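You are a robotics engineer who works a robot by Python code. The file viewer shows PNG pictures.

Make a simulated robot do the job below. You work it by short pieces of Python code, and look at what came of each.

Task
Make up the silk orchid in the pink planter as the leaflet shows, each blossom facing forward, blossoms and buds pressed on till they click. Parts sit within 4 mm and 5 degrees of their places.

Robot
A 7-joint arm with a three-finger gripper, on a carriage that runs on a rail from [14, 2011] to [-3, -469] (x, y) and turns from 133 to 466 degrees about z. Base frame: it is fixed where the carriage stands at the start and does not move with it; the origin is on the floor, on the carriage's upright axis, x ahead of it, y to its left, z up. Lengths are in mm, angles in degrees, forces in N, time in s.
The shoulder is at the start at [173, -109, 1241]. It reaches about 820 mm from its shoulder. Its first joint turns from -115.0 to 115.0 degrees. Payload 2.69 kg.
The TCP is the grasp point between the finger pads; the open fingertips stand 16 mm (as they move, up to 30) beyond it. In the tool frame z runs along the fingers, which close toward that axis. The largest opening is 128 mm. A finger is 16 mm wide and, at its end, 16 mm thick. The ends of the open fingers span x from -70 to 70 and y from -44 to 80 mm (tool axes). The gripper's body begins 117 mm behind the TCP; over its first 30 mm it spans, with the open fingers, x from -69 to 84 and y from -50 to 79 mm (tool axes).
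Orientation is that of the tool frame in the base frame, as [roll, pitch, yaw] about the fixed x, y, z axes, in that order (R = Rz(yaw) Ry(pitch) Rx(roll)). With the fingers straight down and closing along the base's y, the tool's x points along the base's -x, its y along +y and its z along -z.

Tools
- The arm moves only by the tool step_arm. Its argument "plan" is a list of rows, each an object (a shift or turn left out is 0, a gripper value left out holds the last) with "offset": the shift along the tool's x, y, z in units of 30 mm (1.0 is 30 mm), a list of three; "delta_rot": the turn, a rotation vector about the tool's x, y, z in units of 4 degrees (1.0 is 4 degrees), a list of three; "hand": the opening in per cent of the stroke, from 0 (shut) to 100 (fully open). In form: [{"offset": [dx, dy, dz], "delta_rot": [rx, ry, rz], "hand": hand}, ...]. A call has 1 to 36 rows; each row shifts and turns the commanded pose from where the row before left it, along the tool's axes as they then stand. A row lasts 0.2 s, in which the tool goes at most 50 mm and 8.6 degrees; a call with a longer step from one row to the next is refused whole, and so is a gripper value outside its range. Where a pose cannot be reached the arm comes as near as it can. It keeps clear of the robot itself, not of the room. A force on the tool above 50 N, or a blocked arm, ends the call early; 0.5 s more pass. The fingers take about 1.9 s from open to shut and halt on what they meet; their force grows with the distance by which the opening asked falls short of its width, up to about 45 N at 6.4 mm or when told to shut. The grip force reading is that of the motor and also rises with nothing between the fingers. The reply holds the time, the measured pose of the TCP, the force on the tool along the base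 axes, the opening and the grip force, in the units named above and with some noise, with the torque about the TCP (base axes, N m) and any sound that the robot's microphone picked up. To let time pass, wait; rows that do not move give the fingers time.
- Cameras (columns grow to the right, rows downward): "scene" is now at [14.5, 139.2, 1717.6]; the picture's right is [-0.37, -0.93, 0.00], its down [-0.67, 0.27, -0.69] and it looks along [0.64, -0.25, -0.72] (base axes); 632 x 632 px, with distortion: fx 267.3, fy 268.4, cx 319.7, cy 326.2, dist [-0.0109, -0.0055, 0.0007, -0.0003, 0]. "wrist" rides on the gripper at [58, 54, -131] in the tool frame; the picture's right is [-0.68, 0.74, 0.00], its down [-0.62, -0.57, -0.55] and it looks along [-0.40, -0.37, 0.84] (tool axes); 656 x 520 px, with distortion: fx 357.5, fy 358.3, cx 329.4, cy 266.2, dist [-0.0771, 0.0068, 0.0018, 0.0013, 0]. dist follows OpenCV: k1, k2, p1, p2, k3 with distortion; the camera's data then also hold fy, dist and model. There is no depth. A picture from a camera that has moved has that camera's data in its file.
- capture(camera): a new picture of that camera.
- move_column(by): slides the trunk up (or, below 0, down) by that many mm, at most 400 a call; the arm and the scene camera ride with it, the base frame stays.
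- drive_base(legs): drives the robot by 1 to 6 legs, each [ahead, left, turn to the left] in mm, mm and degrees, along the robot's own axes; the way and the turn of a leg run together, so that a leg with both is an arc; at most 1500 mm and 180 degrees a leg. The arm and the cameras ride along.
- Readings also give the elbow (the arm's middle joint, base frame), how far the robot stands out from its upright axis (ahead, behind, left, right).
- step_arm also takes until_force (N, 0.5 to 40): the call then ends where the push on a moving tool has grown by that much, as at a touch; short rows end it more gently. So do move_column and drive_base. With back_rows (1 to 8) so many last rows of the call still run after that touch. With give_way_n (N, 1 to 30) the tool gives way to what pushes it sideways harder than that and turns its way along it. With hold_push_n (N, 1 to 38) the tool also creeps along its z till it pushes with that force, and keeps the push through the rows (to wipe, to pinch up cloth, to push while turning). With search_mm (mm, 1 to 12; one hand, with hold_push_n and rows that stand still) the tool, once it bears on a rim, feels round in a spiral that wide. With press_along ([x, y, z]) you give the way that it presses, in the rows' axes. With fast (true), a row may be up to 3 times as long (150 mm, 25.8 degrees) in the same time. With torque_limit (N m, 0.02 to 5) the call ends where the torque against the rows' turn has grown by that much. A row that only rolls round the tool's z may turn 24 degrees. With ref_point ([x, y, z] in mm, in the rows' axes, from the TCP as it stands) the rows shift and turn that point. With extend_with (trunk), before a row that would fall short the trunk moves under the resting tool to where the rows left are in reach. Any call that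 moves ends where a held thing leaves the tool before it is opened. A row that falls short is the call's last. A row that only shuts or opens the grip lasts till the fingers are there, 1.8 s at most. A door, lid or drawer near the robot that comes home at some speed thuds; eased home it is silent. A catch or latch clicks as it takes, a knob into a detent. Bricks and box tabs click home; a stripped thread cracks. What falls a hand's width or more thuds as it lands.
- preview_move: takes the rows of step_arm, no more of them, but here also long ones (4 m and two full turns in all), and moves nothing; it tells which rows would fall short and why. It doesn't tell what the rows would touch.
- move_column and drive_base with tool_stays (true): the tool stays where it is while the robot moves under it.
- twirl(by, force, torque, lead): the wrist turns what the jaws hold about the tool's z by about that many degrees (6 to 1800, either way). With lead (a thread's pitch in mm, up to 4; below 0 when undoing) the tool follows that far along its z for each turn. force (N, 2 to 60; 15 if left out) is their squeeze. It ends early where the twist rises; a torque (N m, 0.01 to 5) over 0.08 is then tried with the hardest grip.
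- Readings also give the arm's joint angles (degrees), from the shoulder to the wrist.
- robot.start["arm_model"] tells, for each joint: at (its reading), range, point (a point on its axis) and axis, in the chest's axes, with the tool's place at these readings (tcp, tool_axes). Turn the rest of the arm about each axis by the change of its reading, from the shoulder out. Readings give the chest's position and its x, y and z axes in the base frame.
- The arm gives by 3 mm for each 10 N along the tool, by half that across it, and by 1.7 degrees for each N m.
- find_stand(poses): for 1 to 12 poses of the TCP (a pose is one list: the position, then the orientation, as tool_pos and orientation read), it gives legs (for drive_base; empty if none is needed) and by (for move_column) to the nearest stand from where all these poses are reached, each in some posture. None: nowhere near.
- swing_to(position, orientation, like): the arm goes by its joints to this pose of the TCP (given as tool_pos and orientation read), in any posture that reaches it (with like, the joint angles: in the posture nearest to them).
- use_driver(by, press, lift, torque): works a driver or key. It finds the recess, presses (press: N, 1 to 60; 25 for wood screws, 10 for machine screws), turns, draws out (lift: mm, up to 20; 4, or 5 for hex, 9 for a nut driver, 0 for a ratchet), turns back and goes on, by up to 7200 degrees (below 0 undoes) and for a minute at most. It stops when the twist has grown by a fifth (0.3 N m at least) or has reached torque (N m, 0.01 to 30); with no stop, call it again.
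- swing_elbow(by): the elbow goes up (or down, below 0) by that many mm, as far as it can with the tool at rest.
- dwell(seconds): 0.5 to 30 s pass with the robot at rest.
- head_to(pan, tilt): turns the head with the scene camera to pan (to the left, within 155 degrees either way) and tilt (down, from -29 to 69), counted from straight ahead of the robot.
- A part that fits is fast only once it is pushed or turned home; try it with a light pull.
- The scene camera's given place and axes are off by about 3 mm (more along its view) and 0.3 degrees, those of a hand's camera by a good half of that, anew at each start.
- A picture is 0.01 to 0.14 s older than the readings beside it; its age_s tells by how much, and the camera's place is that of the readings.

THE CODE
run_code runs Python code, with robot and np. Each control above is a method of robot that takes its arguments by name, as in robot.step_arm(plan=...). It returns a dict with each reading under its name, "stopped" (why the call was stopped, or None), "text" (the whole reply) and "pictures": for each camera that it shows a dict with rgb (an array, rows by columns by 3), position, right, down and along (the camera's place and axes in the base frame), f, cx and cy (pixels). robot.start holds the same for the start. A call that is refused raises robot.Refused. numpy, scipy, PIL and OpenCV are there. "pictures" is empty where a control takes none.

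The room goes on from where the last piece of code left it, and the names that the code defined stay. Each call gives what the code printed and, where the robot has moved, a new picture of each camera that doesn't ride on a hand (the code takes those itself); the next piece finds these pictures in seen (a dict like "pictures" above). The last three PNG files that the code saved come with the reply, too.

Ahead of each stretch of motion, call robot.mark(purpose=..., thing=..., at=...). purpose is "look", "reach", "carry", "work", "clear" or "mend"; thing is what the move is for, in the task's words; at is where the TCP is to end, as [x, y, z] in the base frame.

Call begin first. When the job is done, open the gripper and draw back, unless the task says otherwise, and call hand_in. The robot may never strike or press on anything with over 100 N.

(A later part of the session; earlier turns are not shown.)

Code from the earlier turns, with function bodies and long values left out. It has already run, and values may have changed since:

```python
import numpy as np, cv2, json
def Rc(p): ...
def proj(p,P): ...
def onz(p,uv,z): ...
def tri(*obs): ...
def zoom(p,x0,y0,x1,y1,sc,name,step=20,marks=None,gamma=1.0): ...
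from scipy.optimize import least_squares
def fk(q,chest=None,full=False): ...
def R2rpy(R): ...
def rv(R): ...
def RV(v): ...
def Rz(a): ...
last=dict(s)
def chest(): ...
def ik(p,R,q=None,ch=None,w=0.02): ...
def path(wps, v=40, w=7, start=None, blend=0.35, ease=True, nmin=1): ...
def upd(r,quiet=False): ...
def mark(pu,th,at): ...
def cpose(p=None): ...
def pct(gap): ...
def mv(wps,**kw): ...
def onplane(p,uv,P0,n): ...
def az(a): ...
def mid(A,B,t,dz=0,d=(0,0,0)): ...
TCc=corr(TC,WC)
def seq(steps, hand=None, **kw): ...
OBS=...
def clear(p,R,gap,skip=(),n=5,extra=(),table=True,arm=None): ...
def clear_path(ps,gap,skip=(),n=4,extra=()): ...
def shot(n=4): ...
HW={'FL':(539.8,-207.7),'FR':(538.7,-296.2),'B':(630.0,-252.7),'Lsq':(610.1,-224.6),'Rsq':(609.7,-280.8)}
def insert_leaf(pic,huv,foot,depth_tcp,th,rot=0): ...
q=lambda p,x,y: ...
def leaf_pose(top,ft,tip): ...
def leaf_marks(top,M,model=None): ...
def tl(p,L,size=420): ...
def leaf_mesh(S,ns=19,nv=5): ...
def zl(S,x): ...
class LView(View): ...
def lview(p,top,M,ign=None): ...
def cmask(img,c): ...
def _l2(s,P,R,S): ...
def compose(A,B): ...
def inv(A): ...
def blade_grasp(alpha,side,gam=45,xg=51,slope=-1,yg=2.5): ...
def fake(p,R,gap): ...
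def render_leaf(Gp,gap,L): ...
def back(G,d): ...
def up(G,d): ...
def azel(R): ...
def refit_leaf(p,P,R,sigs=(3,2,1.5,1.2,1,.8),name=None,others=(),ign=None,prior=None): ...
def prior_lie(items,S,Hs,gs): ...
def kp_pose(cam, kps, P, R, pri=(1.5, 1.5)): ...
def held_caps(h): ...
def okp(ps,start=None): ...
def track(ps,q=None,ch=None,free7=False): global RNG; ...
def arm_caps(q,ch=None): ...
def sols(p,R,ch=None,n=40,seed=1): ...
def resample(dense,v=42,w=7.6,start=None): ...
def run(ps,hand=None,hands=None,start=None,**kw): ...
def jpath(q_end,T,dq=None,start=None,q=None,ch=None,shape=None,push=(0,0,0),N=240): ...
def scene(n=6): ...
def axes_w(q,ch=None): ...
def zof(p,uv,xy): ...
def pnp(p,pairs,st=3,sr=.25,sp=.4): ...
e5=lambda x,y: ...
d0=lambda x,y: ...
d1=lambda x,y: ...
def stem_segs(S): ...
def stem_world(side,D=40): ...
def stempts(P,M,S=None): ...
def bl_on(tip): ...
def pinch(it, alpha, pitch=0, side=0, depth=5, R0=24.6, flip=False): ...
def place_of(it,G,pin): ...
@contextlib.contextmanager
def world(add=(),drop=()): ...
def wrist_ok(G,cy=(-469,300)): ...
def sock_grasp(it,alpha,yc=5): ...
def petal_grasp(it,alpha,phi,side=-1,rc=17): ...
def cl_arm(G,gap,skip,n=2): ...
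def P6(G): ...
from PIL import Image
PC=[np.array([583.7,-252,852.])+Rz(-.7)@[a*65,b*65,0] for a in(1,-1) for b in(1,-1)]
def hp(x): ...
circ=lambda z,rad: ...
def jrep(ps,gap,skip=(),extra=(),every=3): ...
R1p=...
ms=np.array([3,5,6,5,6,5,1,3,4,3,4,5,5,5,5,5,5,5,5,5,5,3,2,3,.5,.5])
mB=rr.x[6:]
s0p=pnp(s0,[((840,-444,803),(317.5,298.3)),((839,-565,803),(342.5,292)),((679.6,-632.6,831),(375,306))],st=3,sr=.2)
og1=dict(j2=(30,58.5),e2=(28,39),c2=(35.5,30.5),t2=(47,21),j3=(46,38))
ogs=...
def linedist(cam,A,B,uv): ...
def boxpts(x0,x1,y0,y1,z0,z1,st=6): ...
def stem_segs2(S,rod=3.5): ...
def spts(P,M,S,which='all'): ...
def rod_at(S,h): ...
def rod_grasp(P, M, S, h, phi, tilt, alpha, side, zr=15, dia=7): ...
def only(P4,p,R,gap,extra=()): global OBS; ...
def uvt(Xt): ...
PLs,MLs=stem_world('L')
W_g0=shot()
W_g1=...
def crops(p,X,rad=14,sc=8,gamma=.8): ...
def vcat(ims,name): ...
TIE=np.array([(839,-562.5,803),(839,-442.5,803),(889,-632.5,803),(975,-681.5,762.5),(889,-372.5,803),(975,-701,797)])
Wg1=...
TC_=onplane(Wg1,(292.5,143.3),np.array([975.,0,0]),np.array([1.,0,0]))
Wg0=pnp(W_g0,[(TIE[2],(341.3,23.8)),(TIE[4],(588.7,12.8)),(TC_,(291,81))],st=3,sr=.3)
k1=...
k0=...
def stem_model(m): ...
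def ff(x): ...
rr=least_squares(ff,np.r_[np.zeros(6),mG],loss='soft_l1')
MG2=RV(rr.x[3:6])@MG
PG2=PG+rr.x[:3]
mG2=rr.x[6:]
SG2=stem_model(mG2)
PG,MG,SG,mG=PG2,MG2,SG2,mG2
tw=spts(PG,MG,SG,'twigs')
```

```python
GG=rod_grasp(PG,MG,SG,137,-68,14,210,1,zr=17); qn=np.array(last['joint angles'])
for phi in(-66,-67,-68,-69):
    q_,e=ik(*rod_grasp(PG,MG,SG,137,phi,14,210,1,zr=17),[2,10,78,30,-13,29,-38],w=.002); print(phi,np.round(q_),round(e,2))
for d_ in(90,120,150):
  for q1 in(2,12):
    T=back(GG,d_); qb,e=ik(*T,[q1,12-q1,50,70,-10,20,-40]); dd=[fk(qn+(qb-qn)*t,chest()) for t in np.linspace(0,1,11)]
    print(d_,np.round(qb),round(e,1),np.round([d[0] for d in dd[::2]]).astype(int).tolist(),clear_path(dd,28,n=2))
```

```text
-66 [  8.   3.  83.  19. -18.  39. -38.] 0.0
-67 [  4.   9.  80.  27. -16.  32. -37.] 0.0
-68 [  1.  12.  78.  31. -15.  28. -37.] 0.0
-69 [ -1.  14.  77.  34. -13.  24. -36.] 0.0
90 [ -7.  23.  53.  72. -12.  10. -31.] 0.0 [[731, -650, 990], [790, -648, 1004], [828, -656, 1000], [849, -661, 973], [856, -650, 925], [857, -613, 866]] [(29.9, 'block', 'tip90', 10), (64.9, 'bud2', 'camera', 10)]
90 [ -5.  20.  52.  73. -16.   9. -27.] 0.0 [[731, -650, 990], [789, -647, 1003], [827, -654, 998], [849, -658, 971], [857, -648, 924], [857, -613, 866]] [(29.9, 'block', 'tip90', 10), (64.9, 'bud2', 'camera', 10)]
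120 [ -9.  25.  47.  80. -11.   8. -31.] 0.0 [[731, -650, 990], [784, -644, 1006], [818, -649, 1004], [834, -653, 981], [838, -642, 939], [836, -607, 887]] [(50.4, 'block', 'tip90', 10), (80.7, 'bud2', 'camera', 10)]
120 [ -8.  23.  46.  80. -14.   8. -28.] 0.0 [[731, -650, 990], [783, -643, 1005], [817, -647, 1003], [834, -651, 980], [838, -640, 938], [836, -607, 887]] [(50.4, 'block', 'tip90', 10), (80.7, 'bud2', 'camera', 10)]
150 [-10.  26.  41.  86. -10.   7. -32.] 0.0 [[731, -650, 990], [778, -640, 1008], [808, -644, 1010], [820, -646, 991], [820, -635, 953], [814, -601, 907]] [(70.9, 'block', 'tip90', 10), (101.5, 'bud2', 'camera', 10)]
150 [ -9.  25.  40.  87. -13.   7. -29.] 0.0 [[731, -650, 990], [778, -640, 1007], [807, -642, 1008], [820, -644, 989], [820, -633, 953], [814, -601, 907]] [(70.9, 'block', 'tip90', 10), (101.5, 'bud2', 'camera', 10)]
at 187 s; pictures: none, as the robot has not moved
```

```python
GG=rod_grasp(PG,MG,SG,137,-67.5,14,210,1,zr=17); T=back(GG,90); qb,e=ik(*T,[-3,18,52,73,-14,10,-29])
r=upd(robot.swing_to(position=[float(x) for x in T[0]],orientation=[float(x) for x in R2rpy(T[1])],like=[float(x) for x in qb]))
W_g2=shot(); GW={k:PG+MG@v for k,v in SG.items()}
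zoom(W_g2,0,0,656,400,2,'a.png',step=50,gamma=.8,marks=proj(W_g2,np.r_[np.array(list(GW.values())),TIE[[0,2,3]]]))
print(okp(path([GG],start=cpose(),v=12),cpose()))
```

```text
t 190.0 pos [856.9, -613.2, 866.4] ori [-146.6, 34.2, -146.5] F [0.9, 0.4, 0.1] T [-0.01, 0.0, -0.04] gap 28.3 gf 0.1 
 q [-4.5, 19.2, 52.7, 71.7, -14.7, 10.9, -28.1] chest [-0.6, -466.1, 1016.1]  
(True, 'every row is in reach')
at 190 s; pictures: scene, a.png
```

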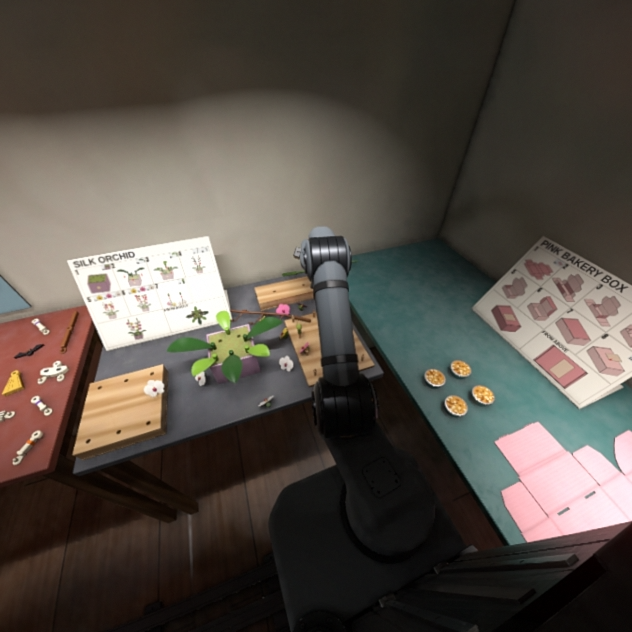

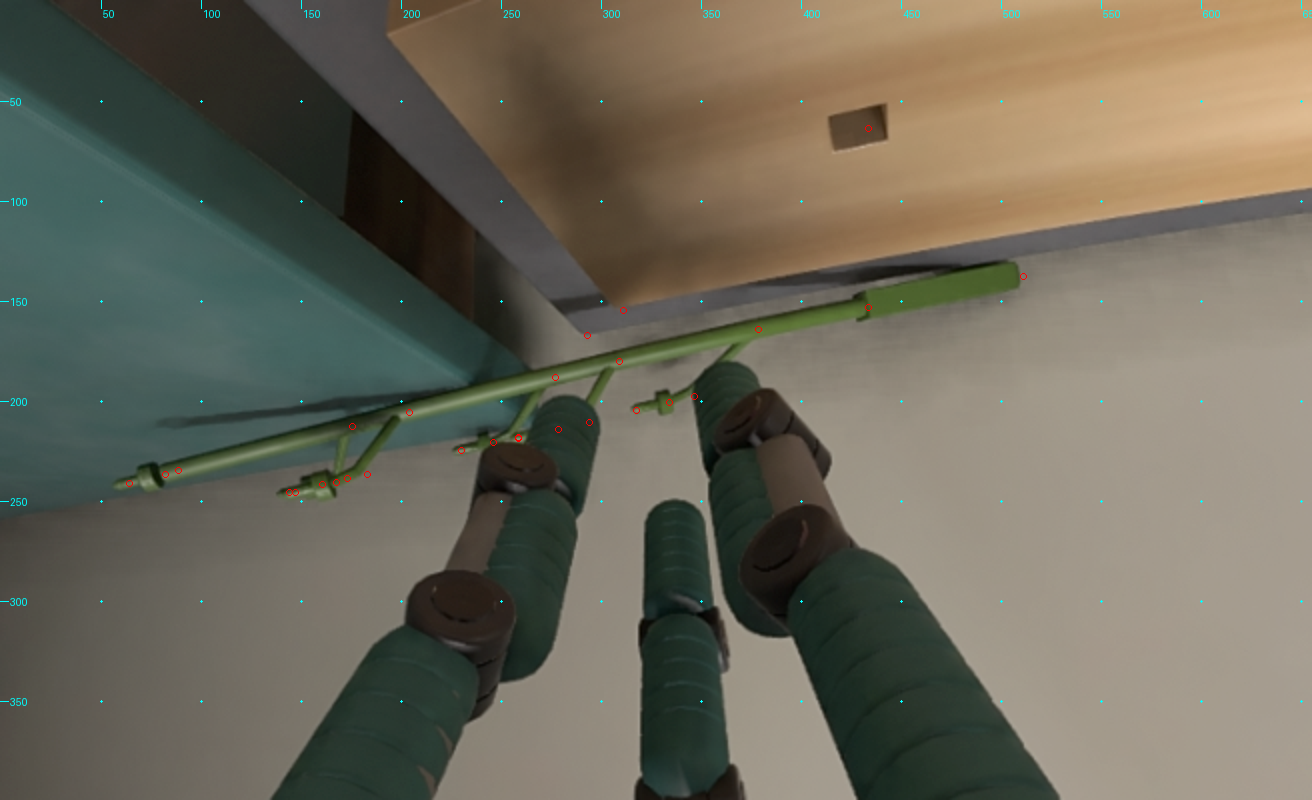

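```python
a=zoom(W_g2,50,190,260,260,6,None,step=10,gamma=.7); b=zoom(W_g2,255,140,385,215,9.6,None,step=10,gamma=.7); 
vcat([a,b],'a.png')
vcat([zoom(W_g2,405,45,525,170,9,None,step=10,gamma=.7)],'b.png'); crops(W_g2,np.array([[194,16.]]),sc=12).save('c.png')
```

```text
[[194.0, 16.0]]
at 190 s; pictures: a.png, b.png, c.png
```

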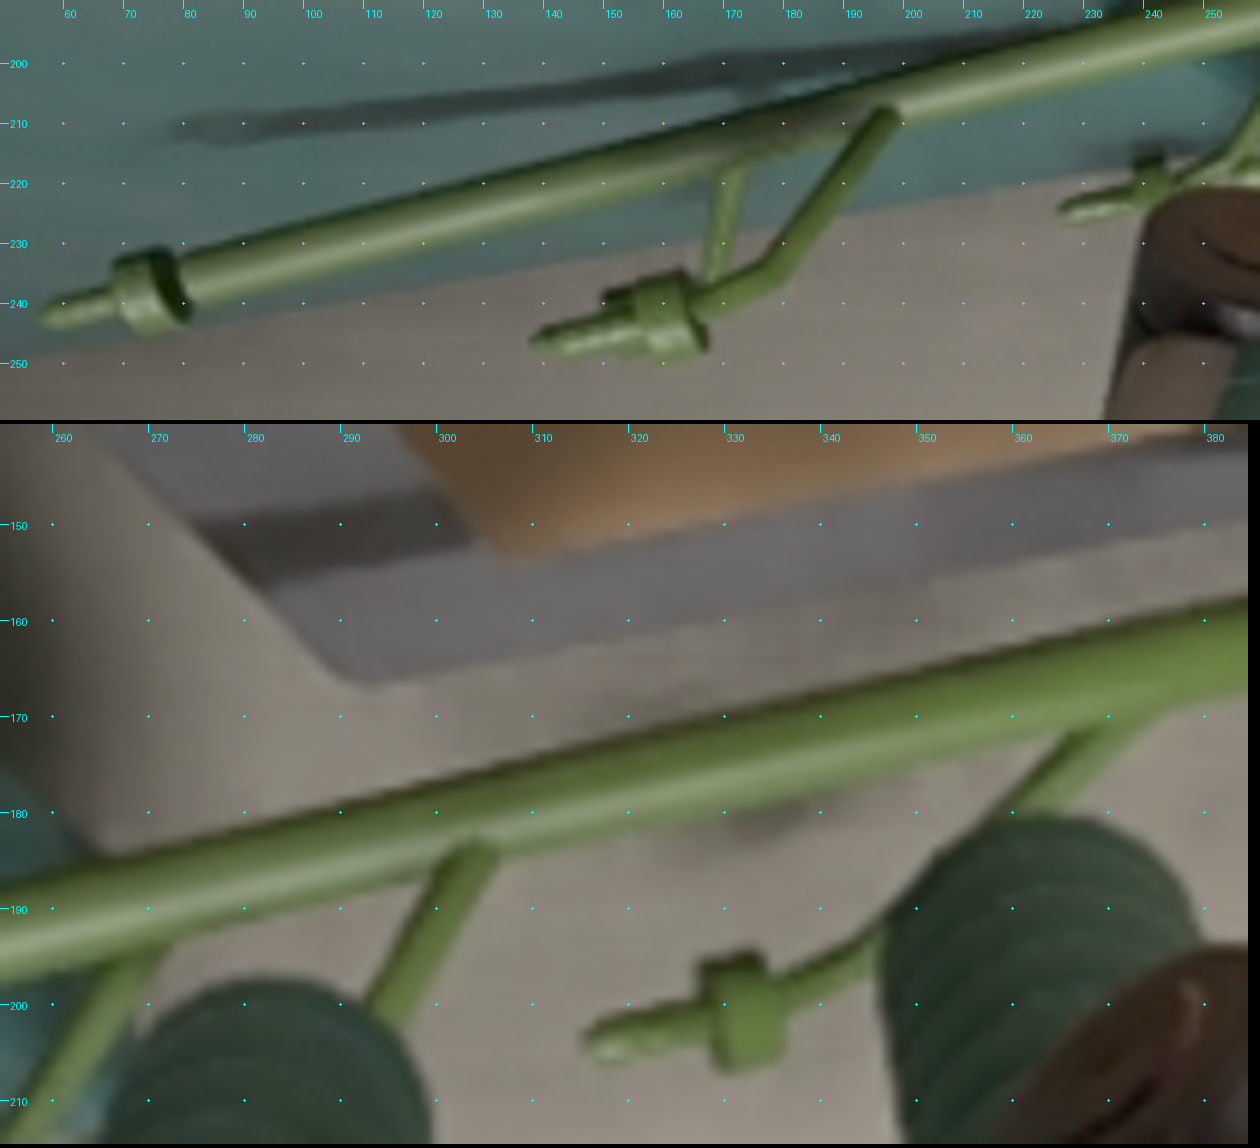

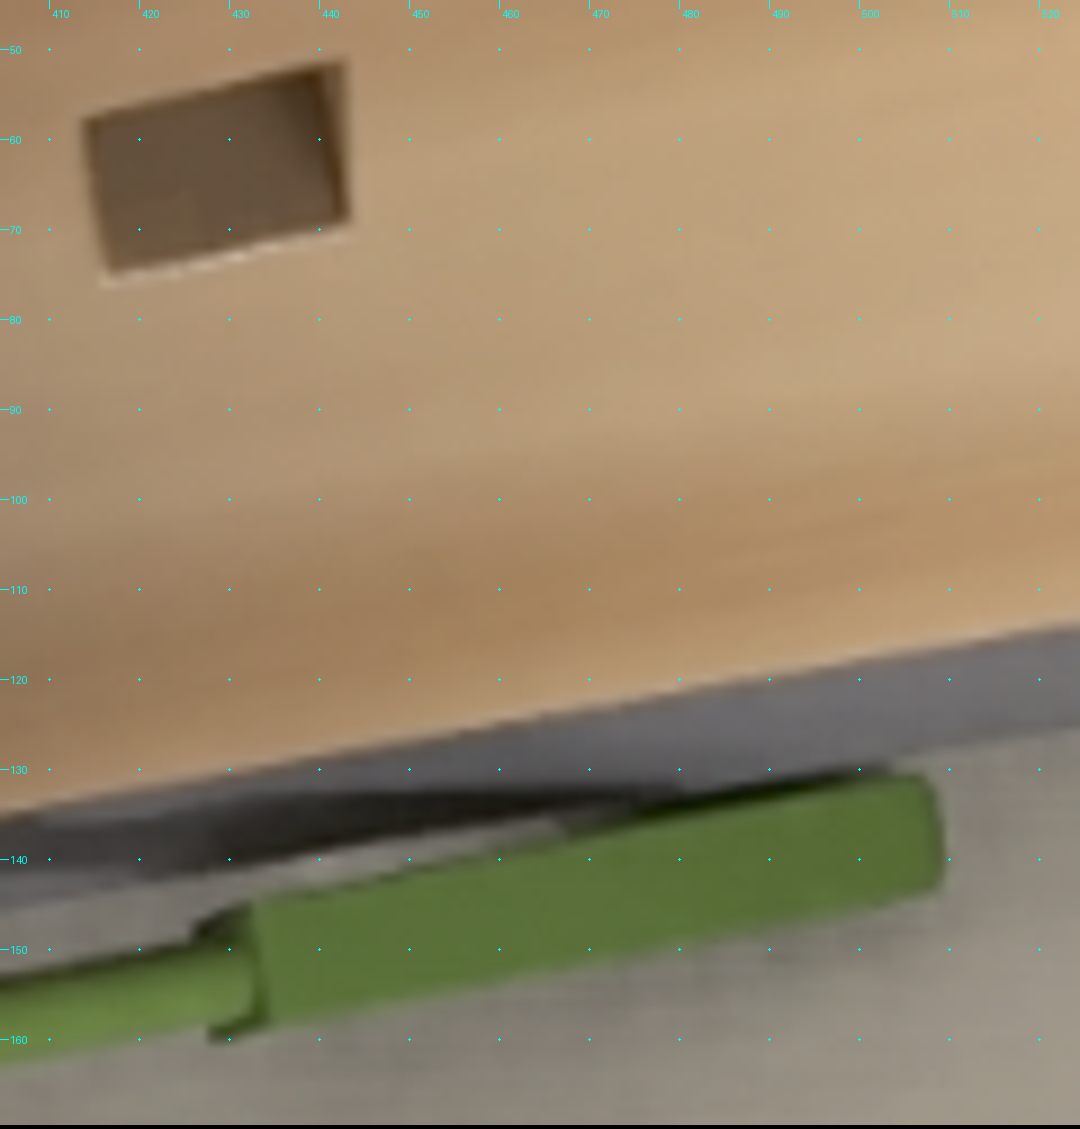

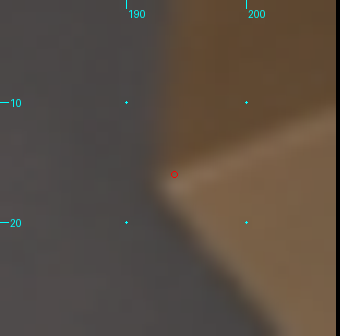

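```python
Wg2=pnp(W_g2,[(TIE[0],(428.8,63.6)),(TIE[2],(307.5,154.3)),((789,-632.5,803),(192.7,17)),(TIE[3],(290.5,167))],st=3,sr=.3)
hc_=np.array([onz(Wg2,uv,803) for uv in[(413.3,57.5),(442.7,51.2),(443.3,69.3),(416,75.5)]]); print(np.linalg.norm(hc_-np.roll(hc_,1,0),axis=1))
k2=dict(tip=(56,242.5),ct=(74.5,237.8),t4=(137.7,246.2),c4=(161,242),e4=(178,234.3),j4=(199,204.5),j5=(173,211.5),t3=(226,224.8),c3=(241,220.5),j3=(272,188.3),j2=(306.5,179.3),j1=(376,163.8),t1=(315.3,204.2),c1=(331.7,200.7),collar=(430,152.6),foot=(508,137.3))
def camoff(p,x):
    d=dict(p); M=Rc(p)@RV(x[3:]).T; d.update(position=p['position']+x[:3],right=M[0],down=M[1],along=M[2])
    if 'tool' in p: d['tool']=(p['position']+x[:3]+RV(x[3:])@(p['tool'][0]-p['position']),RV(x[3:])@p['tool'][1])
    return d
def ff(x):
    S=stem_model(x[6:32]); M=RV(x[3:6])@MG; P=PG+x[:3]; r=[]; W_=lambda k:P+M@S[k]
    c0_=camoff(Wg0,x[32:38]); c1_=camoff(Wg1,x[38:44]); cr=camoff(R1p,x[44:50])
    for cam,o,sg in((cr,og1,.8),(c1_,k1,.5),(c0_,k0,.6),(Wg2,k2,.6)):
        for k,uv in o.items(): r+=list((proj(cam,W_(k))-uv).ravel()/(sg*(1.6 if k[0] in'je' else 1)))
    r+=[linedist(cr,W_('j1'),W_('j2'),(0,92)),linedist(cr,W_('j3'),W_('j4'),(84,0)),linedist(cr,W_('j3'),W_('e3'),(37,0)),(P[2]-768)/1.5]
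    return np.r_[r,(x[6:32]-mB)/np.r_[ms[:-2]*1.3,6,12],x[32:]/np.tile([.8,.8,.8,.1,.1,.1],3)]
rr=least_squares(ff,np.r_[np.zeros(6),mG,np.zeros(18)],loss='soft_l1'); MG2=RV(rr.x[3:6])@MG; PG2=PG+rr.x[:3]; mG2=rr.x[6:32]; SG2=stem_model(mG2); print(np.abs(rr.fun).max(),np.sqrt((rr.fun**2).mean()),rr.x[:6],rr.x[32:]); print(PG2,MG2); print({k:v.round(1).tolist() for k,v in SG2.items()})
Gt=rod_grasp(PG2,MG2,SG2,137,-67.5,14,210,1,zr=17); print(Gt[0]-GG[0],rv(Gt[1]@GG[1].T),clear(*Gt,25,n=2))
print('true tool - reading',Wg2['tool'][0]-W_g2['tool'][0],rv(Wg2['tool'][1]@W_g2['tool'][1].T))
# rod width
X=PG2+MG2@rod_at(SG2,130)[0]; dpt=(X-Wg2['position'])@Wg2['along']; print('depth',dpt,'rod dia',9.3*dpt/357.5)
```

```text
pnp [ 0.28  1.35  0.72 -0.02  0.1   0.24] res px [-0.  -0.   0.2 -0.  -0.1  0.  -0.1 -0. ] sd [0.26 0.41 0.39]
[10.57 10.78 10.19 10.72]
3.9067399365391493 0.6892179876078017 [ 0.88  0.35 -1.17 -0.63  0.18 -1.01] [-0.24  0.04 -0.49  0.04  0.04 -0.03 -0.58  0.07  0.1   0.02  0.   -0.02 -0.5  -0.05 -0.32  0.01  0.07 -0.01]
[ 981.8  -508.96  766.91] [[ 0.83  0.4  -0.4 ]
 [-0.46  0.06 -0.88]
 [-0.32  0.92  0.23]]
{'foot': [0.0, 0.0, 0.0], 'collar': [0.0, 0.0, 64.6], 'j1': [0.9, 0.0, 105.3], 't1': [47.0, 17.6, 145.2], 'c1': [47.0, 17.6, 131.4], 'e1': [47.0, 17.6, 120.8], 'j2': [11.5, 0.0, 153.3], 't2': [3.2, 17.6, 193.8], 'c2': [3.2, 17.6, 180.1], 'e2': [3.2, 17.6, 169.5], 'j3': [17.5, 0.0, 176.7], 't3': [62.9, 17.6, 218.4], 'c3': [62.9, 17.6, 204.6], 'e3': [62.9, 17.6, 194.0], 'j4': [28.5, 0.0, 229.6], 't4': [6.8, 17.6, 269.8], 'c4': [6.8, 17.6, 256.1], 'e4': [6.8, 17.6, 245.4], 'j5': [35.7, 0.0, 250.4], 't5': [69.3, 17.6, 291.0], 'c5': [69.3, 17.6, 277.3], 'e5': [69.3, 17.6, 266.7], 'jt': [41.0, 0.0, 318.9], 'ct': [41.0, 0.0, 323.9], 'tip': [41.0, 0.0, 337.6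]}
[-1.14  1.83  0.35] [-0.81  0.24 -0.82] [(1.7, 'block', 'link90'), (10.0, 'table', 'tip90')]
true tool - reading [0.41 1.92 0.48] [-0.02  0.1   0.24]
depth 243.95888569819786 rod dia 6.346343040540532
at 190 s; pictures: none, as the robot has not moved
```

```python
PG,MG,SG,mG=PG2,MG2,SG2,mG2; GW={k:PG+MG@v for k,v in SG.items()}
Gt=rod_grasp(PG,MG,SG,137,-67.5,14,210,1,zr=17,dia=6.4)
ERR=compose(W_g2['tool'],inv(Wg2['tool']))   # true -> reading
Gr=compose(ERR,Gt)
r=mv([back(Gr,50),back(Gr,20)],v=14,hand=pct(24.5),until_force=4)
W_g3=shot()
def stem_marks(P,M,S): return np.r_[np.array([P+M@v for v in S.values()]),[P+M@rod_at(S,h)[0] for h in(80,90,120,137)]]
zoom(camoff(W_g3,np.r_[Wg2['position']-W_g2['position'],rv(Wg2['tool'][1]@W_g2['tool'][1].T)]),200,100,590,300,3.3,'a.png',step=10,gamma=.7,marks=proj(camoff(W_g3,np.r_[Wg2['position']-W_g2['position'],rv(Wg2['tool'][1]@W_g2['tool'][1].T)]),np.r_[stem_marks(PG,MG,SG),TIE[[2,3]]]))
```

```text
t 194.0 pos [905.7, -627.0, 816.7] ori [-145.7, 34.0, -147.1] F [-1.1, 0.0, -0.5] T [0.03, -0.08, 0.0] gap 24.6 gf 0.1 
 q [0.0, 12.9, 70.7, 45.2, -19.5, 20.8, -27.4] chest [-0.5, -466.2, 1016.1]  
  >> joints allow a turn about the tool's z of: [220.0, -160.0]
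 err [ 1.12  0.53 -2.11] [ 0.14 -0.21  0.15]
 cam-err [ 0.08 -0.1  -1.71] [ 0.17 -0.36  0.2 ]
at 194 s; pictures: scene, a.png
```

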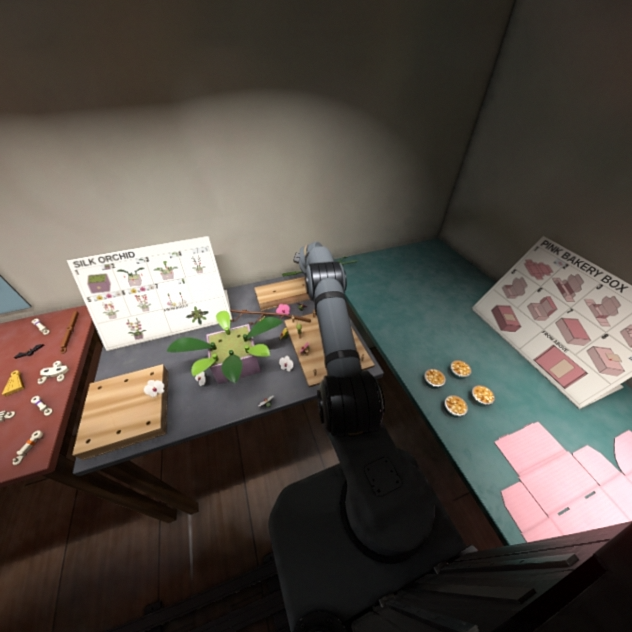

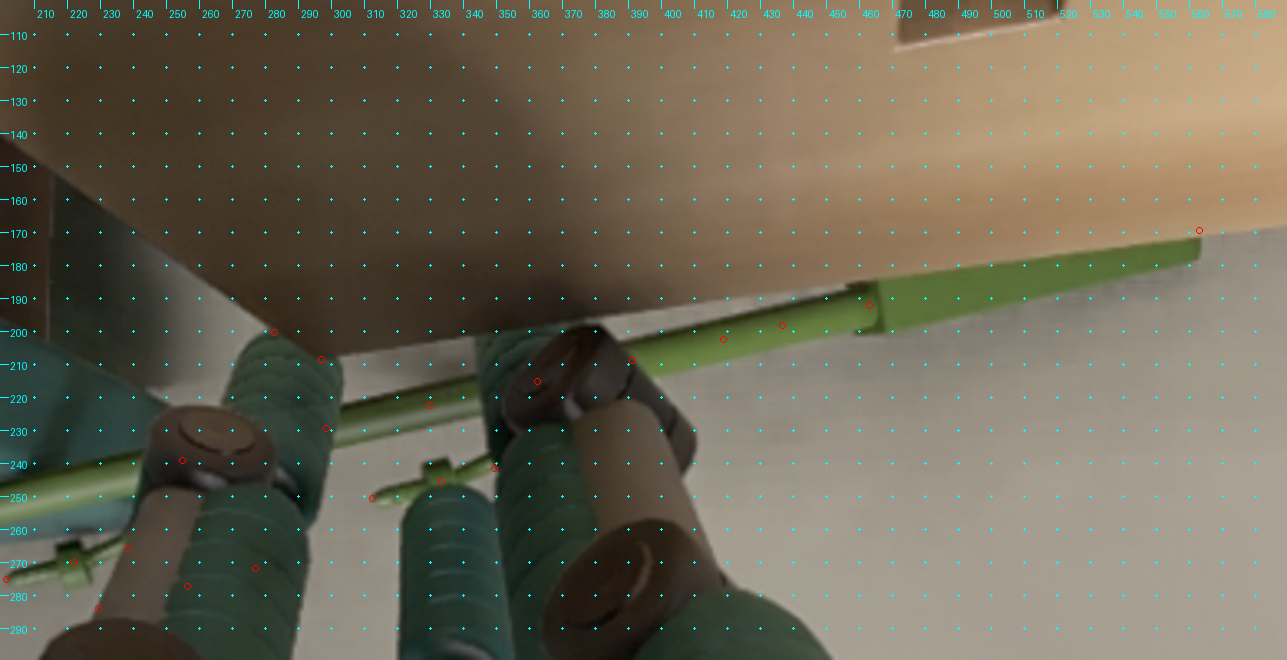

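```python
C=cpose(); nA=Gr[1]@az(210); d_=Gr[0]+nA*.6-C[0]; zt=Gr[1][:,2]; lat=d_-zt*(d_@zt); print(d_,lat)
r=seq([lat+zt*3]+[zt*(d_@zt-3)/4]*4,until_force=3)
C=cpose(); print('left',Gr[1].T@(Gr[0]-C[0]),'along n',(C[0]-Gr[0])@nA)
W_g4=shot(); cg=camoff(W_g4,np.r_[Wg2['position']-W_g2['position'],rv(Wg2['tool'][1]@W_g2['tool'][1].T)])
zoom(cg,200,130,620,330,3,'a.png',step=10,gamma=.7,marks=proj(cg,np.r_[stem_marks(PG,MG,SG),TIE[[2,3]]]))
```

```text
[ 14.15  -4.44 -11.6 ] [ 1.2  -0.21  1.28]
t 195.4 pos [919.1, -630.8, 806.2] ori [-145.7, 34.0, -147.1] F [0.1, 0.2, -0.1] T [-0.01, 0.0, 0.0] gap 24.6 gf 0.0 
 q [5.1, 6.5, 78.1, 31.2, -20.2, 28.6, -30.2] chest [-0.5, -466.1, 1016.1]  
  >> joints allow a turn about the tool's z of: [210.0, -140.0]
left [ 1.56 -1.17 -0.6 ] along n 0.77152708446766
at 195 s; pictures: scene, a.png
```

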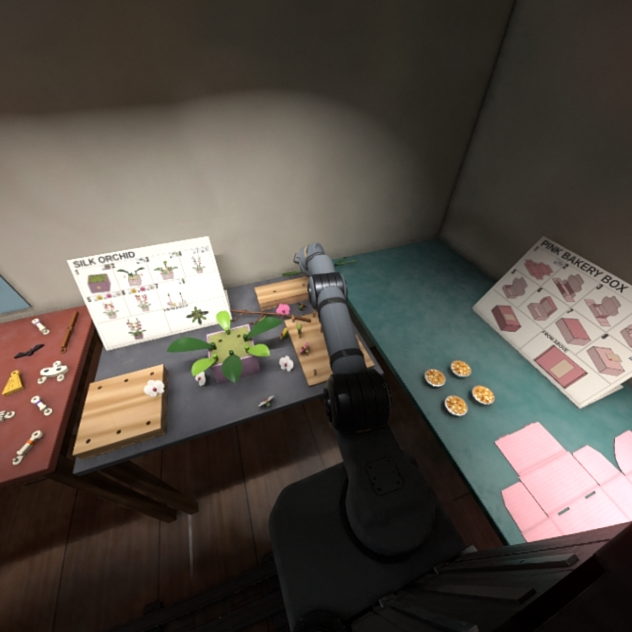

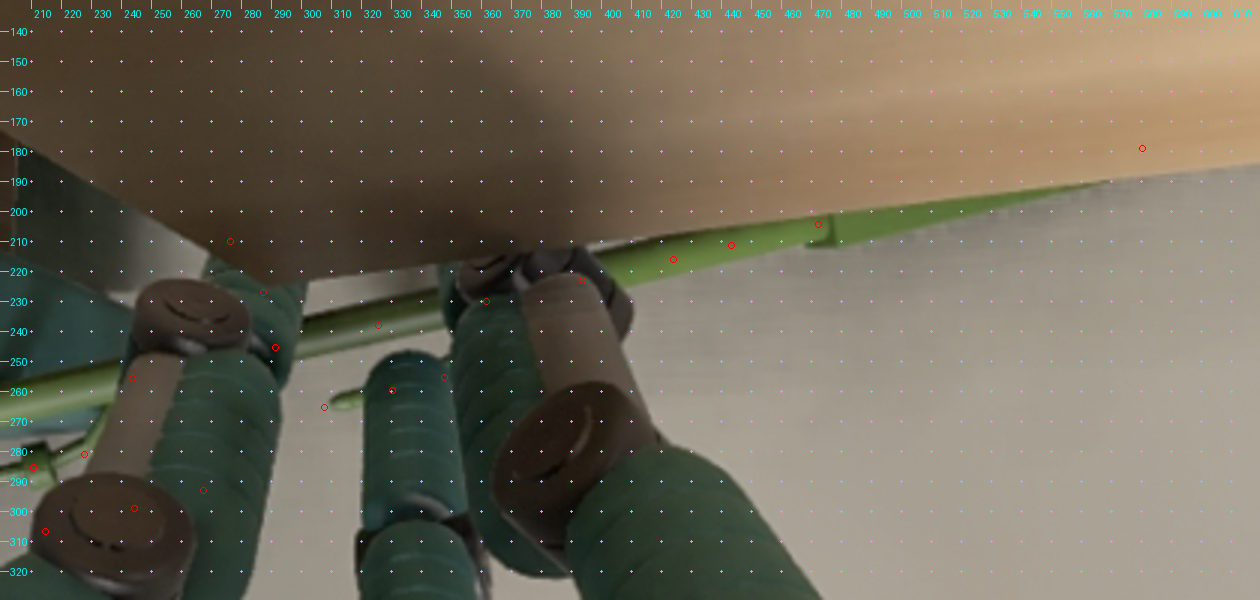

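```python
HG0=compose(inv(cg['tool']),(PG,MG))
seq([{'g':4}])
mark('carry','green stem',rod_grasp(PLs,MLs,SG,137,-67.5,14,210,1,zr=17)[0])
C=cpose()
r=mv([(C[0]+[-8,2,14],C[1]),(C[0]+[-60,14,85],C[1])],v=20)
W_g5=shot(); Pw,Mw=compose(W_g5['tool'],HG0)
zoom(W_g5,0,130,656,400,2,'a.png',step=20,gamma=.7,marks=proj(W_g5,stem_marks(Pw,Mw,SG)))
```

```text
t 197.2 pos [919.6, -631.3, 806.1] ori [-145.8, 34.0, -147.6] F [-0.4, 0.2, -0.2] T [-0.01, 0.02, 0.06] gap 12.3 gf 33.8 
 q [5.4, 6.0, 78.8, 29.4, -20.9, 30.0, -30.1] chest [-0.6, -466.1, 1016.1]  
  >> mean force: [-0.16, -0.02, 0.0]
  >> joints allow a turn about the tool's z of: [210.0, -150.0]
t 199.1 pos [859.7, -618.4, 892.5] ori [-145.9, 33.9, -147.5] F [-0.7, -0.3, -0.8] T [-0.01, 0.02, 0.01] gap 11.8 gf 33.7 
 q [-5.3, 19.9, 51.3, 68.2, -18.4, 16.7, -26.9] chest [-0.4, -466.1, 1016.1]  
  >> joints allow a turn about the tool's z of: [230.0, -170.0]
 err [-0.29 -2.5   0.61] [ 0.21  0.27 -0.07]
 cam-err [ 0.35 -1.24  0.27] [ 0.07  0.27 -0.11]
at 199 s; pictures: scene, a.png
```

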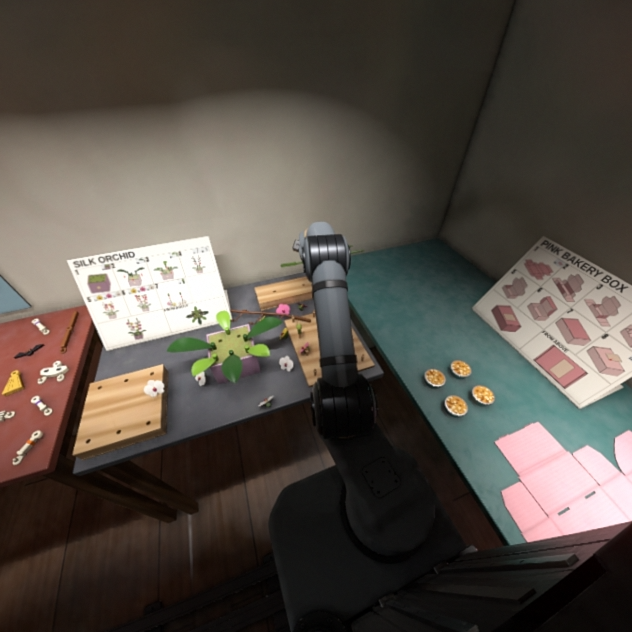

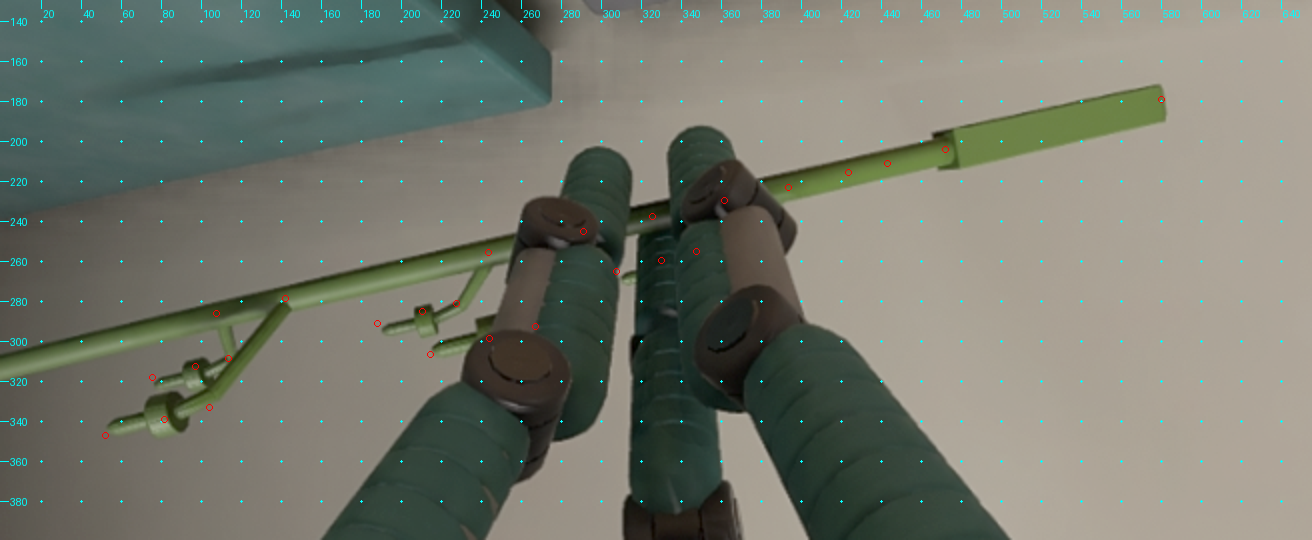

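```python
vcat([zoom(W_g5,40,265,160,355,10,None,step=10,gamma=.8)],'a.png')
vcat([zoom(W_g5,180,225,330,315,8,None,step=10,gamma=.8)],'b.png')
vcat([zoom(W_g5,455,160,595,225,9,None,step=10,gamma=.8),zoom(W_g5,370,195,480,240,11,None,step=10,gamma=.8)],'c.png')
```

```text
at 199 s; pictures: a.png, b.png, c.png
```

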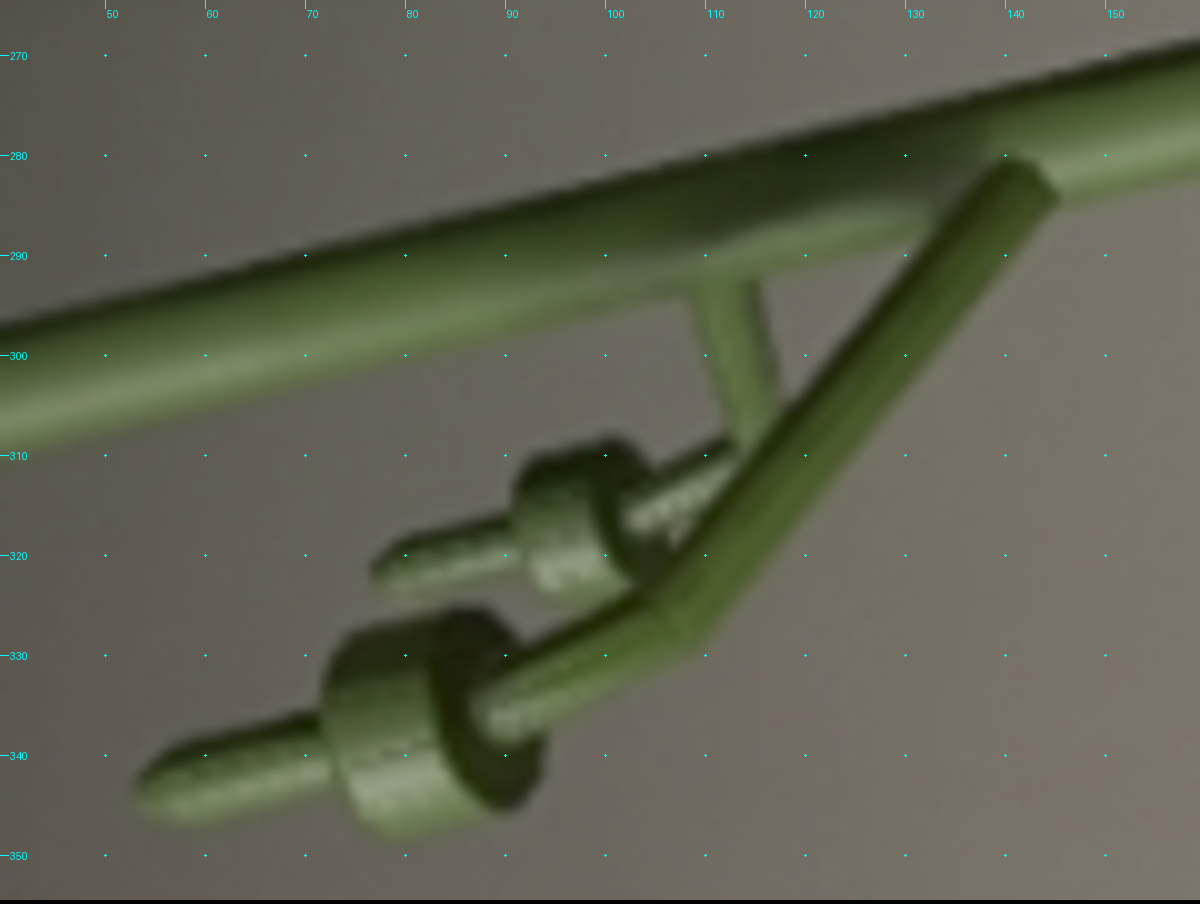

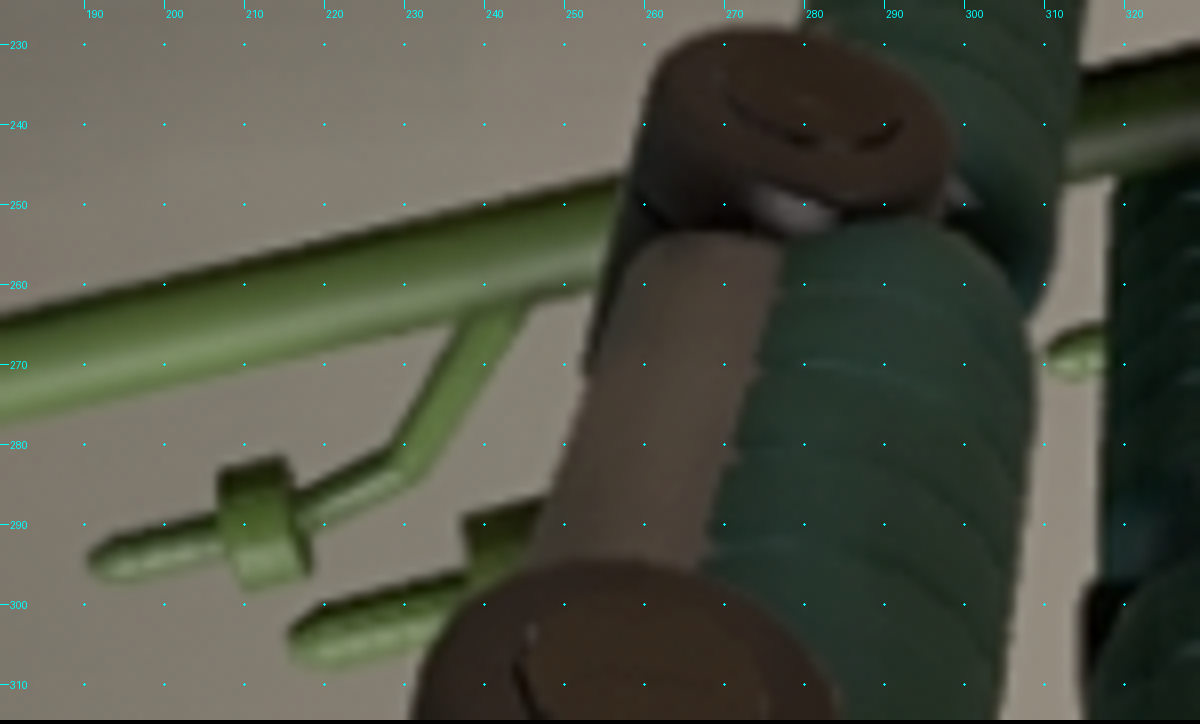

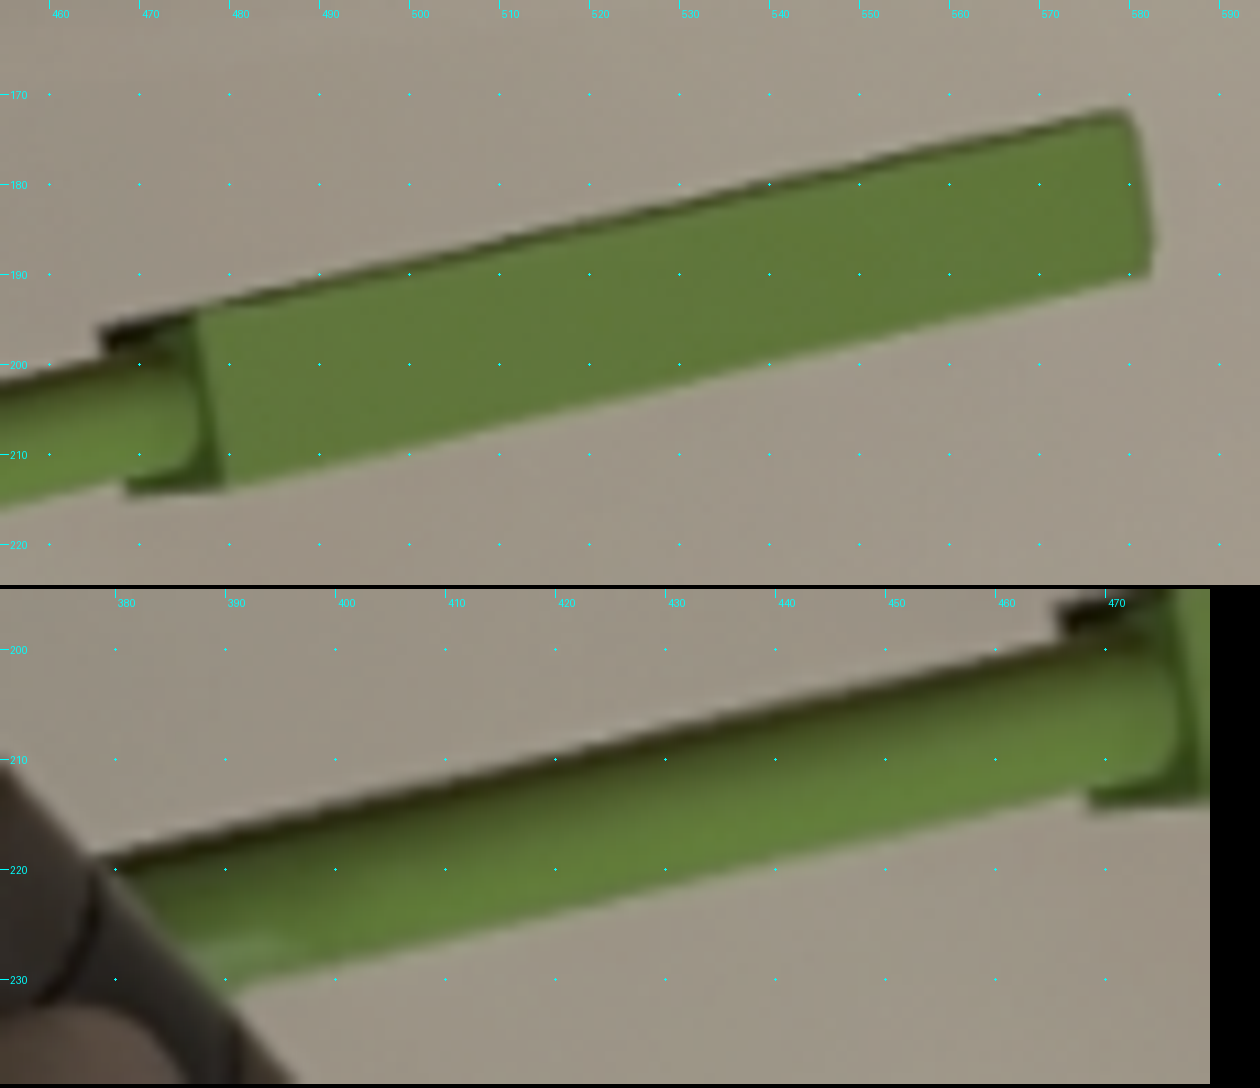

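```python
k5=dict(t4=(53,344),c4=(82.7,336.6),e4=(107,327),j4=(144,278),t5=(76.5,321.8),c5=(98.3,316.3),e5=(115.5,309.5),j5=(110,285.5),t3=(190.3,294.7),c3=(212.6,289.8),e3=(230,283),j3=(245,255.3),t2=(215.3,305),t1=(310,269.2))
q5=[((-1,-1,1),(476,194.5)),((-1,1,1),(479.5,213.7)),((1,-1,1),(465.3,196)),((1,1,1),(468.3,214.5)),((-1,-1,0),(580.3,172.3)),((-1,1,0),(582.7,190))]
q2=[((-1,-1,1),(432.3,145)),((-1,1,1),(434.5,158.5)),((1,-1,1),(425.7,147.5)),((1,1,1),(427.7,160.3)),((-1,-1,0),(507.7,130.3)),((-1,1,0),(509.5,143.3))]
def corner(S,c,hw): return np.array([c[0]*hw,c[1]*hw,c[2]*S['collar'][2]])
def ff(x):
    S=stem_model(x[6:32]); M=RV(x[3:6])@MG; P=PG+x[:3]; r=[]; W_=lambda k:P+M@S[k]
    c0_=camoff(Wg0,x[32:38]); c1_=camoff(Wg1,x[38:44]); cr=camoff(R1p,x[44:50]); hw=x[56]
    sgk=lambda k:{'j':1.8,'e':3}.get(k[0],1)
    for cam,o,sg in((cr,og1,.8),(c1_,k1,.5),(c0_,k0,.6),(Wg2,{k:v for k,v in k2.items() if k not in('foot','collar')},.6)):
        for k,uv in o.items(): r+=list((proj(cam,W_(k))-uv).ravel()/(sg*sgk(k)))
    for c,uv in q2: r+=list((proj(Wg2,P+M@corner(S,c,hw))-uv)/.5)
    c0=np.array([0,0,17.]); Rr=RV(x[53:56]); Ph,Mh=c0+Rr@(HG0[0]-c0)+x[50:53],Rr@HG0[1]
    for k,uv in k5.items(): r+=list((proj(TCc,Ph+Mh@S[k])-uv)/(.6*sgk(k)))
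    for c,uv in q5: r+=list((proj(TCc,Ph+Mh@corner(S,c,hw))-uv)/.4)
    r+=[linedist(TCc,Ph+Mh@S['collar'],Ph+Mh@S['j1'],(400,222.3))/.4]
    ff.H=(Ph,Mh)
    return np.r_[r,(x[6:32]-mB)/np.r_[ms[:-2]*1.3,6,12],x[32:50]/np.tile([.8,.8,.8,.1,.1,.1],3),x[50:53]/2,x[53:56]/5,(hw-5)/.3]
rr=least_squares(ff,np.r_[np.zeros(6),mG,np.zeros(24),5],loss='soft_l1'); ff(rr.x); HG=ff.H; mG=rr.x[6:32]; SG=stem_model(mG)
Cv=np.linalg.inv(rr.jac.T@rr.jac); print(np.abs(rr.fun).max(),np.sqrt((rr.fun**2).mean()),rr.x[:6],rr.x[50:],np.sqrt(np.diag(Cv))[50:]); print({k:v.round(1).tolist() for k,v in SG.items()}); print(HG)
print('rod in tool',HG[0]+HG[1]@rod_at(SG,137)[0])
```

```text
4.1819766608630955 0.6575807133217466 [ 2.04 -1.96 -0.78 -0.28  0.01 -0.72] [-0.6  -0.78  1.94  2.52 -2.39  0.18  4.71] [0.89 0.76 1.21 0.4  0.29 0.21 0.08]
{'foot': [0.0, 0.0, 0.0], 'collar': [0.0, 0.0, 63.0], 'j1': [0.5, 0.0, 104.4], 't1': [47.5, 17.8, 143.6], 'c1': [47.5, 17.8, 129.8], 'e1': [47.5, 17.8, 118.9], 'j2': [12.0, 0.0, 152.4], 't2': [3.6, 17.8, 193.4], 'c2': [3.6, 17.8, 179.7], 'e2': [3.6, 17.8, 168.7], 'j3': [17.9, 0.0, 175.9], 't3': [64.2, 17.8, 217.0], 'c3': [64.2, 17.8, 203.2], 'e3': [64.2, 17.8, 192.3], 'j4': [29.3, 0.0, 228.8], 't4': [8.7, 17.8, 269.3], 'c4': [8.7, 17.8, 255.6], 'e4': [8.7, 17.8, 244.6], 'j5': [37.3, 0.0, 249.5], 't5': [70.9, 17.8, 289.8], 'c5': [70.9, 17.8, 276.1], 'e5': [70.9, 17.8, 265.1], 'jt': [43.5, 0.0, 318.0], 'ct': [43.5, 0.0, 323.0], 'tip': [43.5, 0.0, 336.7]}
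(array([-77.68, 107.37,  46.77]), array([[-0.22, -0.8 ,  0.56],
       [-0.44, -0.43, -0.78],
       [ 0.87, -0.42, -0.26]]))
rod in tool [-2.21 -3.73 18.51]
at 199 s; pictures: none, as the robot has not moved
```

```python
def stem_caps(H,S):
    o,R_=stem_segs2(S); return [('stem',H[0]+H[1]@a,H[0]+H[1]@b,r) for a,b,r in o+R_]
sc_=stem_caps(HG,SG)
PT=compose((PLs,MLs),inv(HG)); print(PT[0],azel(PT[1]),PT[0]-280*PT[1][:,2],np.linalg.det(PT[1]),clear(*PT,26,n=3))
HV=up(PT,54); HI=up(PT,125); C=cpose()
print(rv(HV[1]@C[1].T))
S=sols(*HV,n=30); print(np.round(S[::3]))
for d_ in[(0,0,50),(-30,0,70)]:
    ps=path([mid(C,HI,.45,d=d_),HI,HV],start=C,blend=.4); jrep(ps,12,(),sc_); print(clear_path(ps[:-2],12,extra=sc_))
    print(okp(ps+[up(PT,25),PT,back(PT,30),back(PT,60)],C))
```

```text
[ 605.6  -234.26  950.12] (np.float64(-116.4), np.float64(15.0)) [ 485.25 -476.44 1022.68] 1.0000000000000002 [(38.8, 'leafR', 'prox90'), (43.6, 'leafB', 'k1_90'), (53.1, 'leafFR', 'palm')]
[-72.04 -59.43 107.82]
[[ -94.  116.   53.   66.  -73.  -93.  -35.]
 [ -35.   55.   27.  121.  -67.  -87.  -67.]
 [  55.  -73.   32.  111.  -44.  -60.  -77.]
 [  80.  -98.   43.   89.  -54.  -54.  -65.]
 [ 103. -119.   55.   62.  -70.  -52.  -46.]
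 [ -55.   79.   34.  106.   56.   91.   68.]
 [ -27.   45.   25.  125.   66.   86.   60.]
 [  -1.    6.   21.  133.   81.   79.   58.]
 [  35.  -48.   26.  124.  101.   67.   63.]]
24 [(8.0, 'planter', 'stem', 23), (19.6, 'leafL', 'stem', 23), (22.0, 'leafB', 'stem', 23)]
   [[854, -608, 899], [818, -554, 941], [782, -500, 982], [746, -445, 1015], [710, -391, 1037], [674, -337, 1051], [638, -282, 1064], [606, -235, 1060]]
  track end [-19.  33.  23. 129. -61. -84. -73.   0.] maxerr 0.0 max dq [ 3.  3.  6. 10.  4. 11.  9.]
   every row is in reach
[(37.0, 'leafB', 'stem', 14), (50.2, 'leafL', 'stem', 21), (55.5, 'block', 'stem', 0), (62.7, 'wall', 'stem', 0)]
(True, 'every row is in reach')
24 [(8.0, 'planter', 'stem', 23), (19.6, 'leafL', 'stem', 23), (22.0, 'leafB', 'stem', 23)]
   [[853, -608, 900], [807, -554, 948], [762, -500, 996], [721, -445, 1032], [688, -391, 1052], [659, -337, 1060], [631, -282, 1068], [606, -235, 1060]]
  track end [-17.  31.  23. 129. -61. -83. -73.   0.] maxerr 0.0 max dq [ 2.  3.  6. 11.  4. 11.  9.]
   every row is in reach
[(50.3, 'leafL', 'stem', 21), (51.0, 'leafB', 'stem', 21), (55.8, 'block', 'stem', 0), (63.6, 'planter', 'stem', 21)]
(True, 'every row is in reach')
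at 199 s; pictures: scene
```

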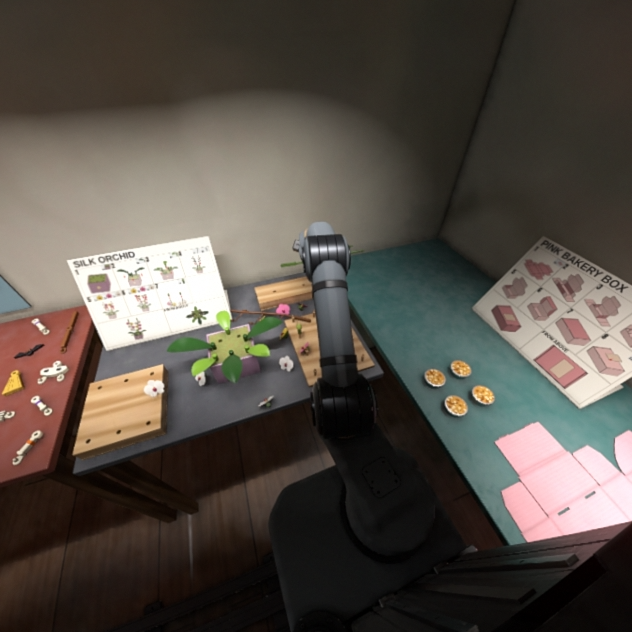

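```python
HI=up(PT,112); ps=path([mid(C,HI,.45,d=(-25,0,70)),HI,HV],start=C,blend=.4); cl=clear_path(ps[:-2],12,extra=sc_); print(cl)
if cl[0][0]>30 and okp(ps,C)[0]:
    r=run(ps); W_g6=shot(); S_g6=scene(); Pw,Mw=compose(W_g6['tool'],HG)
    def sq(c,hw=5.3,z=850.3): return [np.r_[c,z]+Rz(-.7)@[a*hw,b*hw,0] for a,b in((1,1),(1,-1),(-1,-1),(-1,1))]
    zoom(W_g6,0,0,656,520,2,'a.png',step=20,gamma=.8,marks=proj(W_g6,np.r_[stem_marks(Pw,Mw,SG),sq(HW['Lsq']),sq(HW['Rsq']),PC]))
```

```text
[(41.9, 'leafB', 'stem', 14), (48.4, 'leafL', 'stem', 20), (55.6, 'block', 'stem', 0), (60.7, 'planter', 'stem', 20)]
t 204.1 pos [603.0, -234.2, 1003.3] ori [-108.3, -34.1, -15.8] F [-0.2, 0.4, 0.0] T [0.01, -0.01, -0.01] gap 11.8 gf 33.1 
 q [-15.9, 28.9, 23.0, 129.6, -60.3, -82.9, -73.4] chest [-0.6, -466.0, 1016.1]  
  >> joints allow a turn about the tool's z of: [250.0, -100.0]
 cam-err [-2.42 -0.07  0.1 ] [0.   0.13 0.16]
at 204 s; pictures: scene, a.png
```

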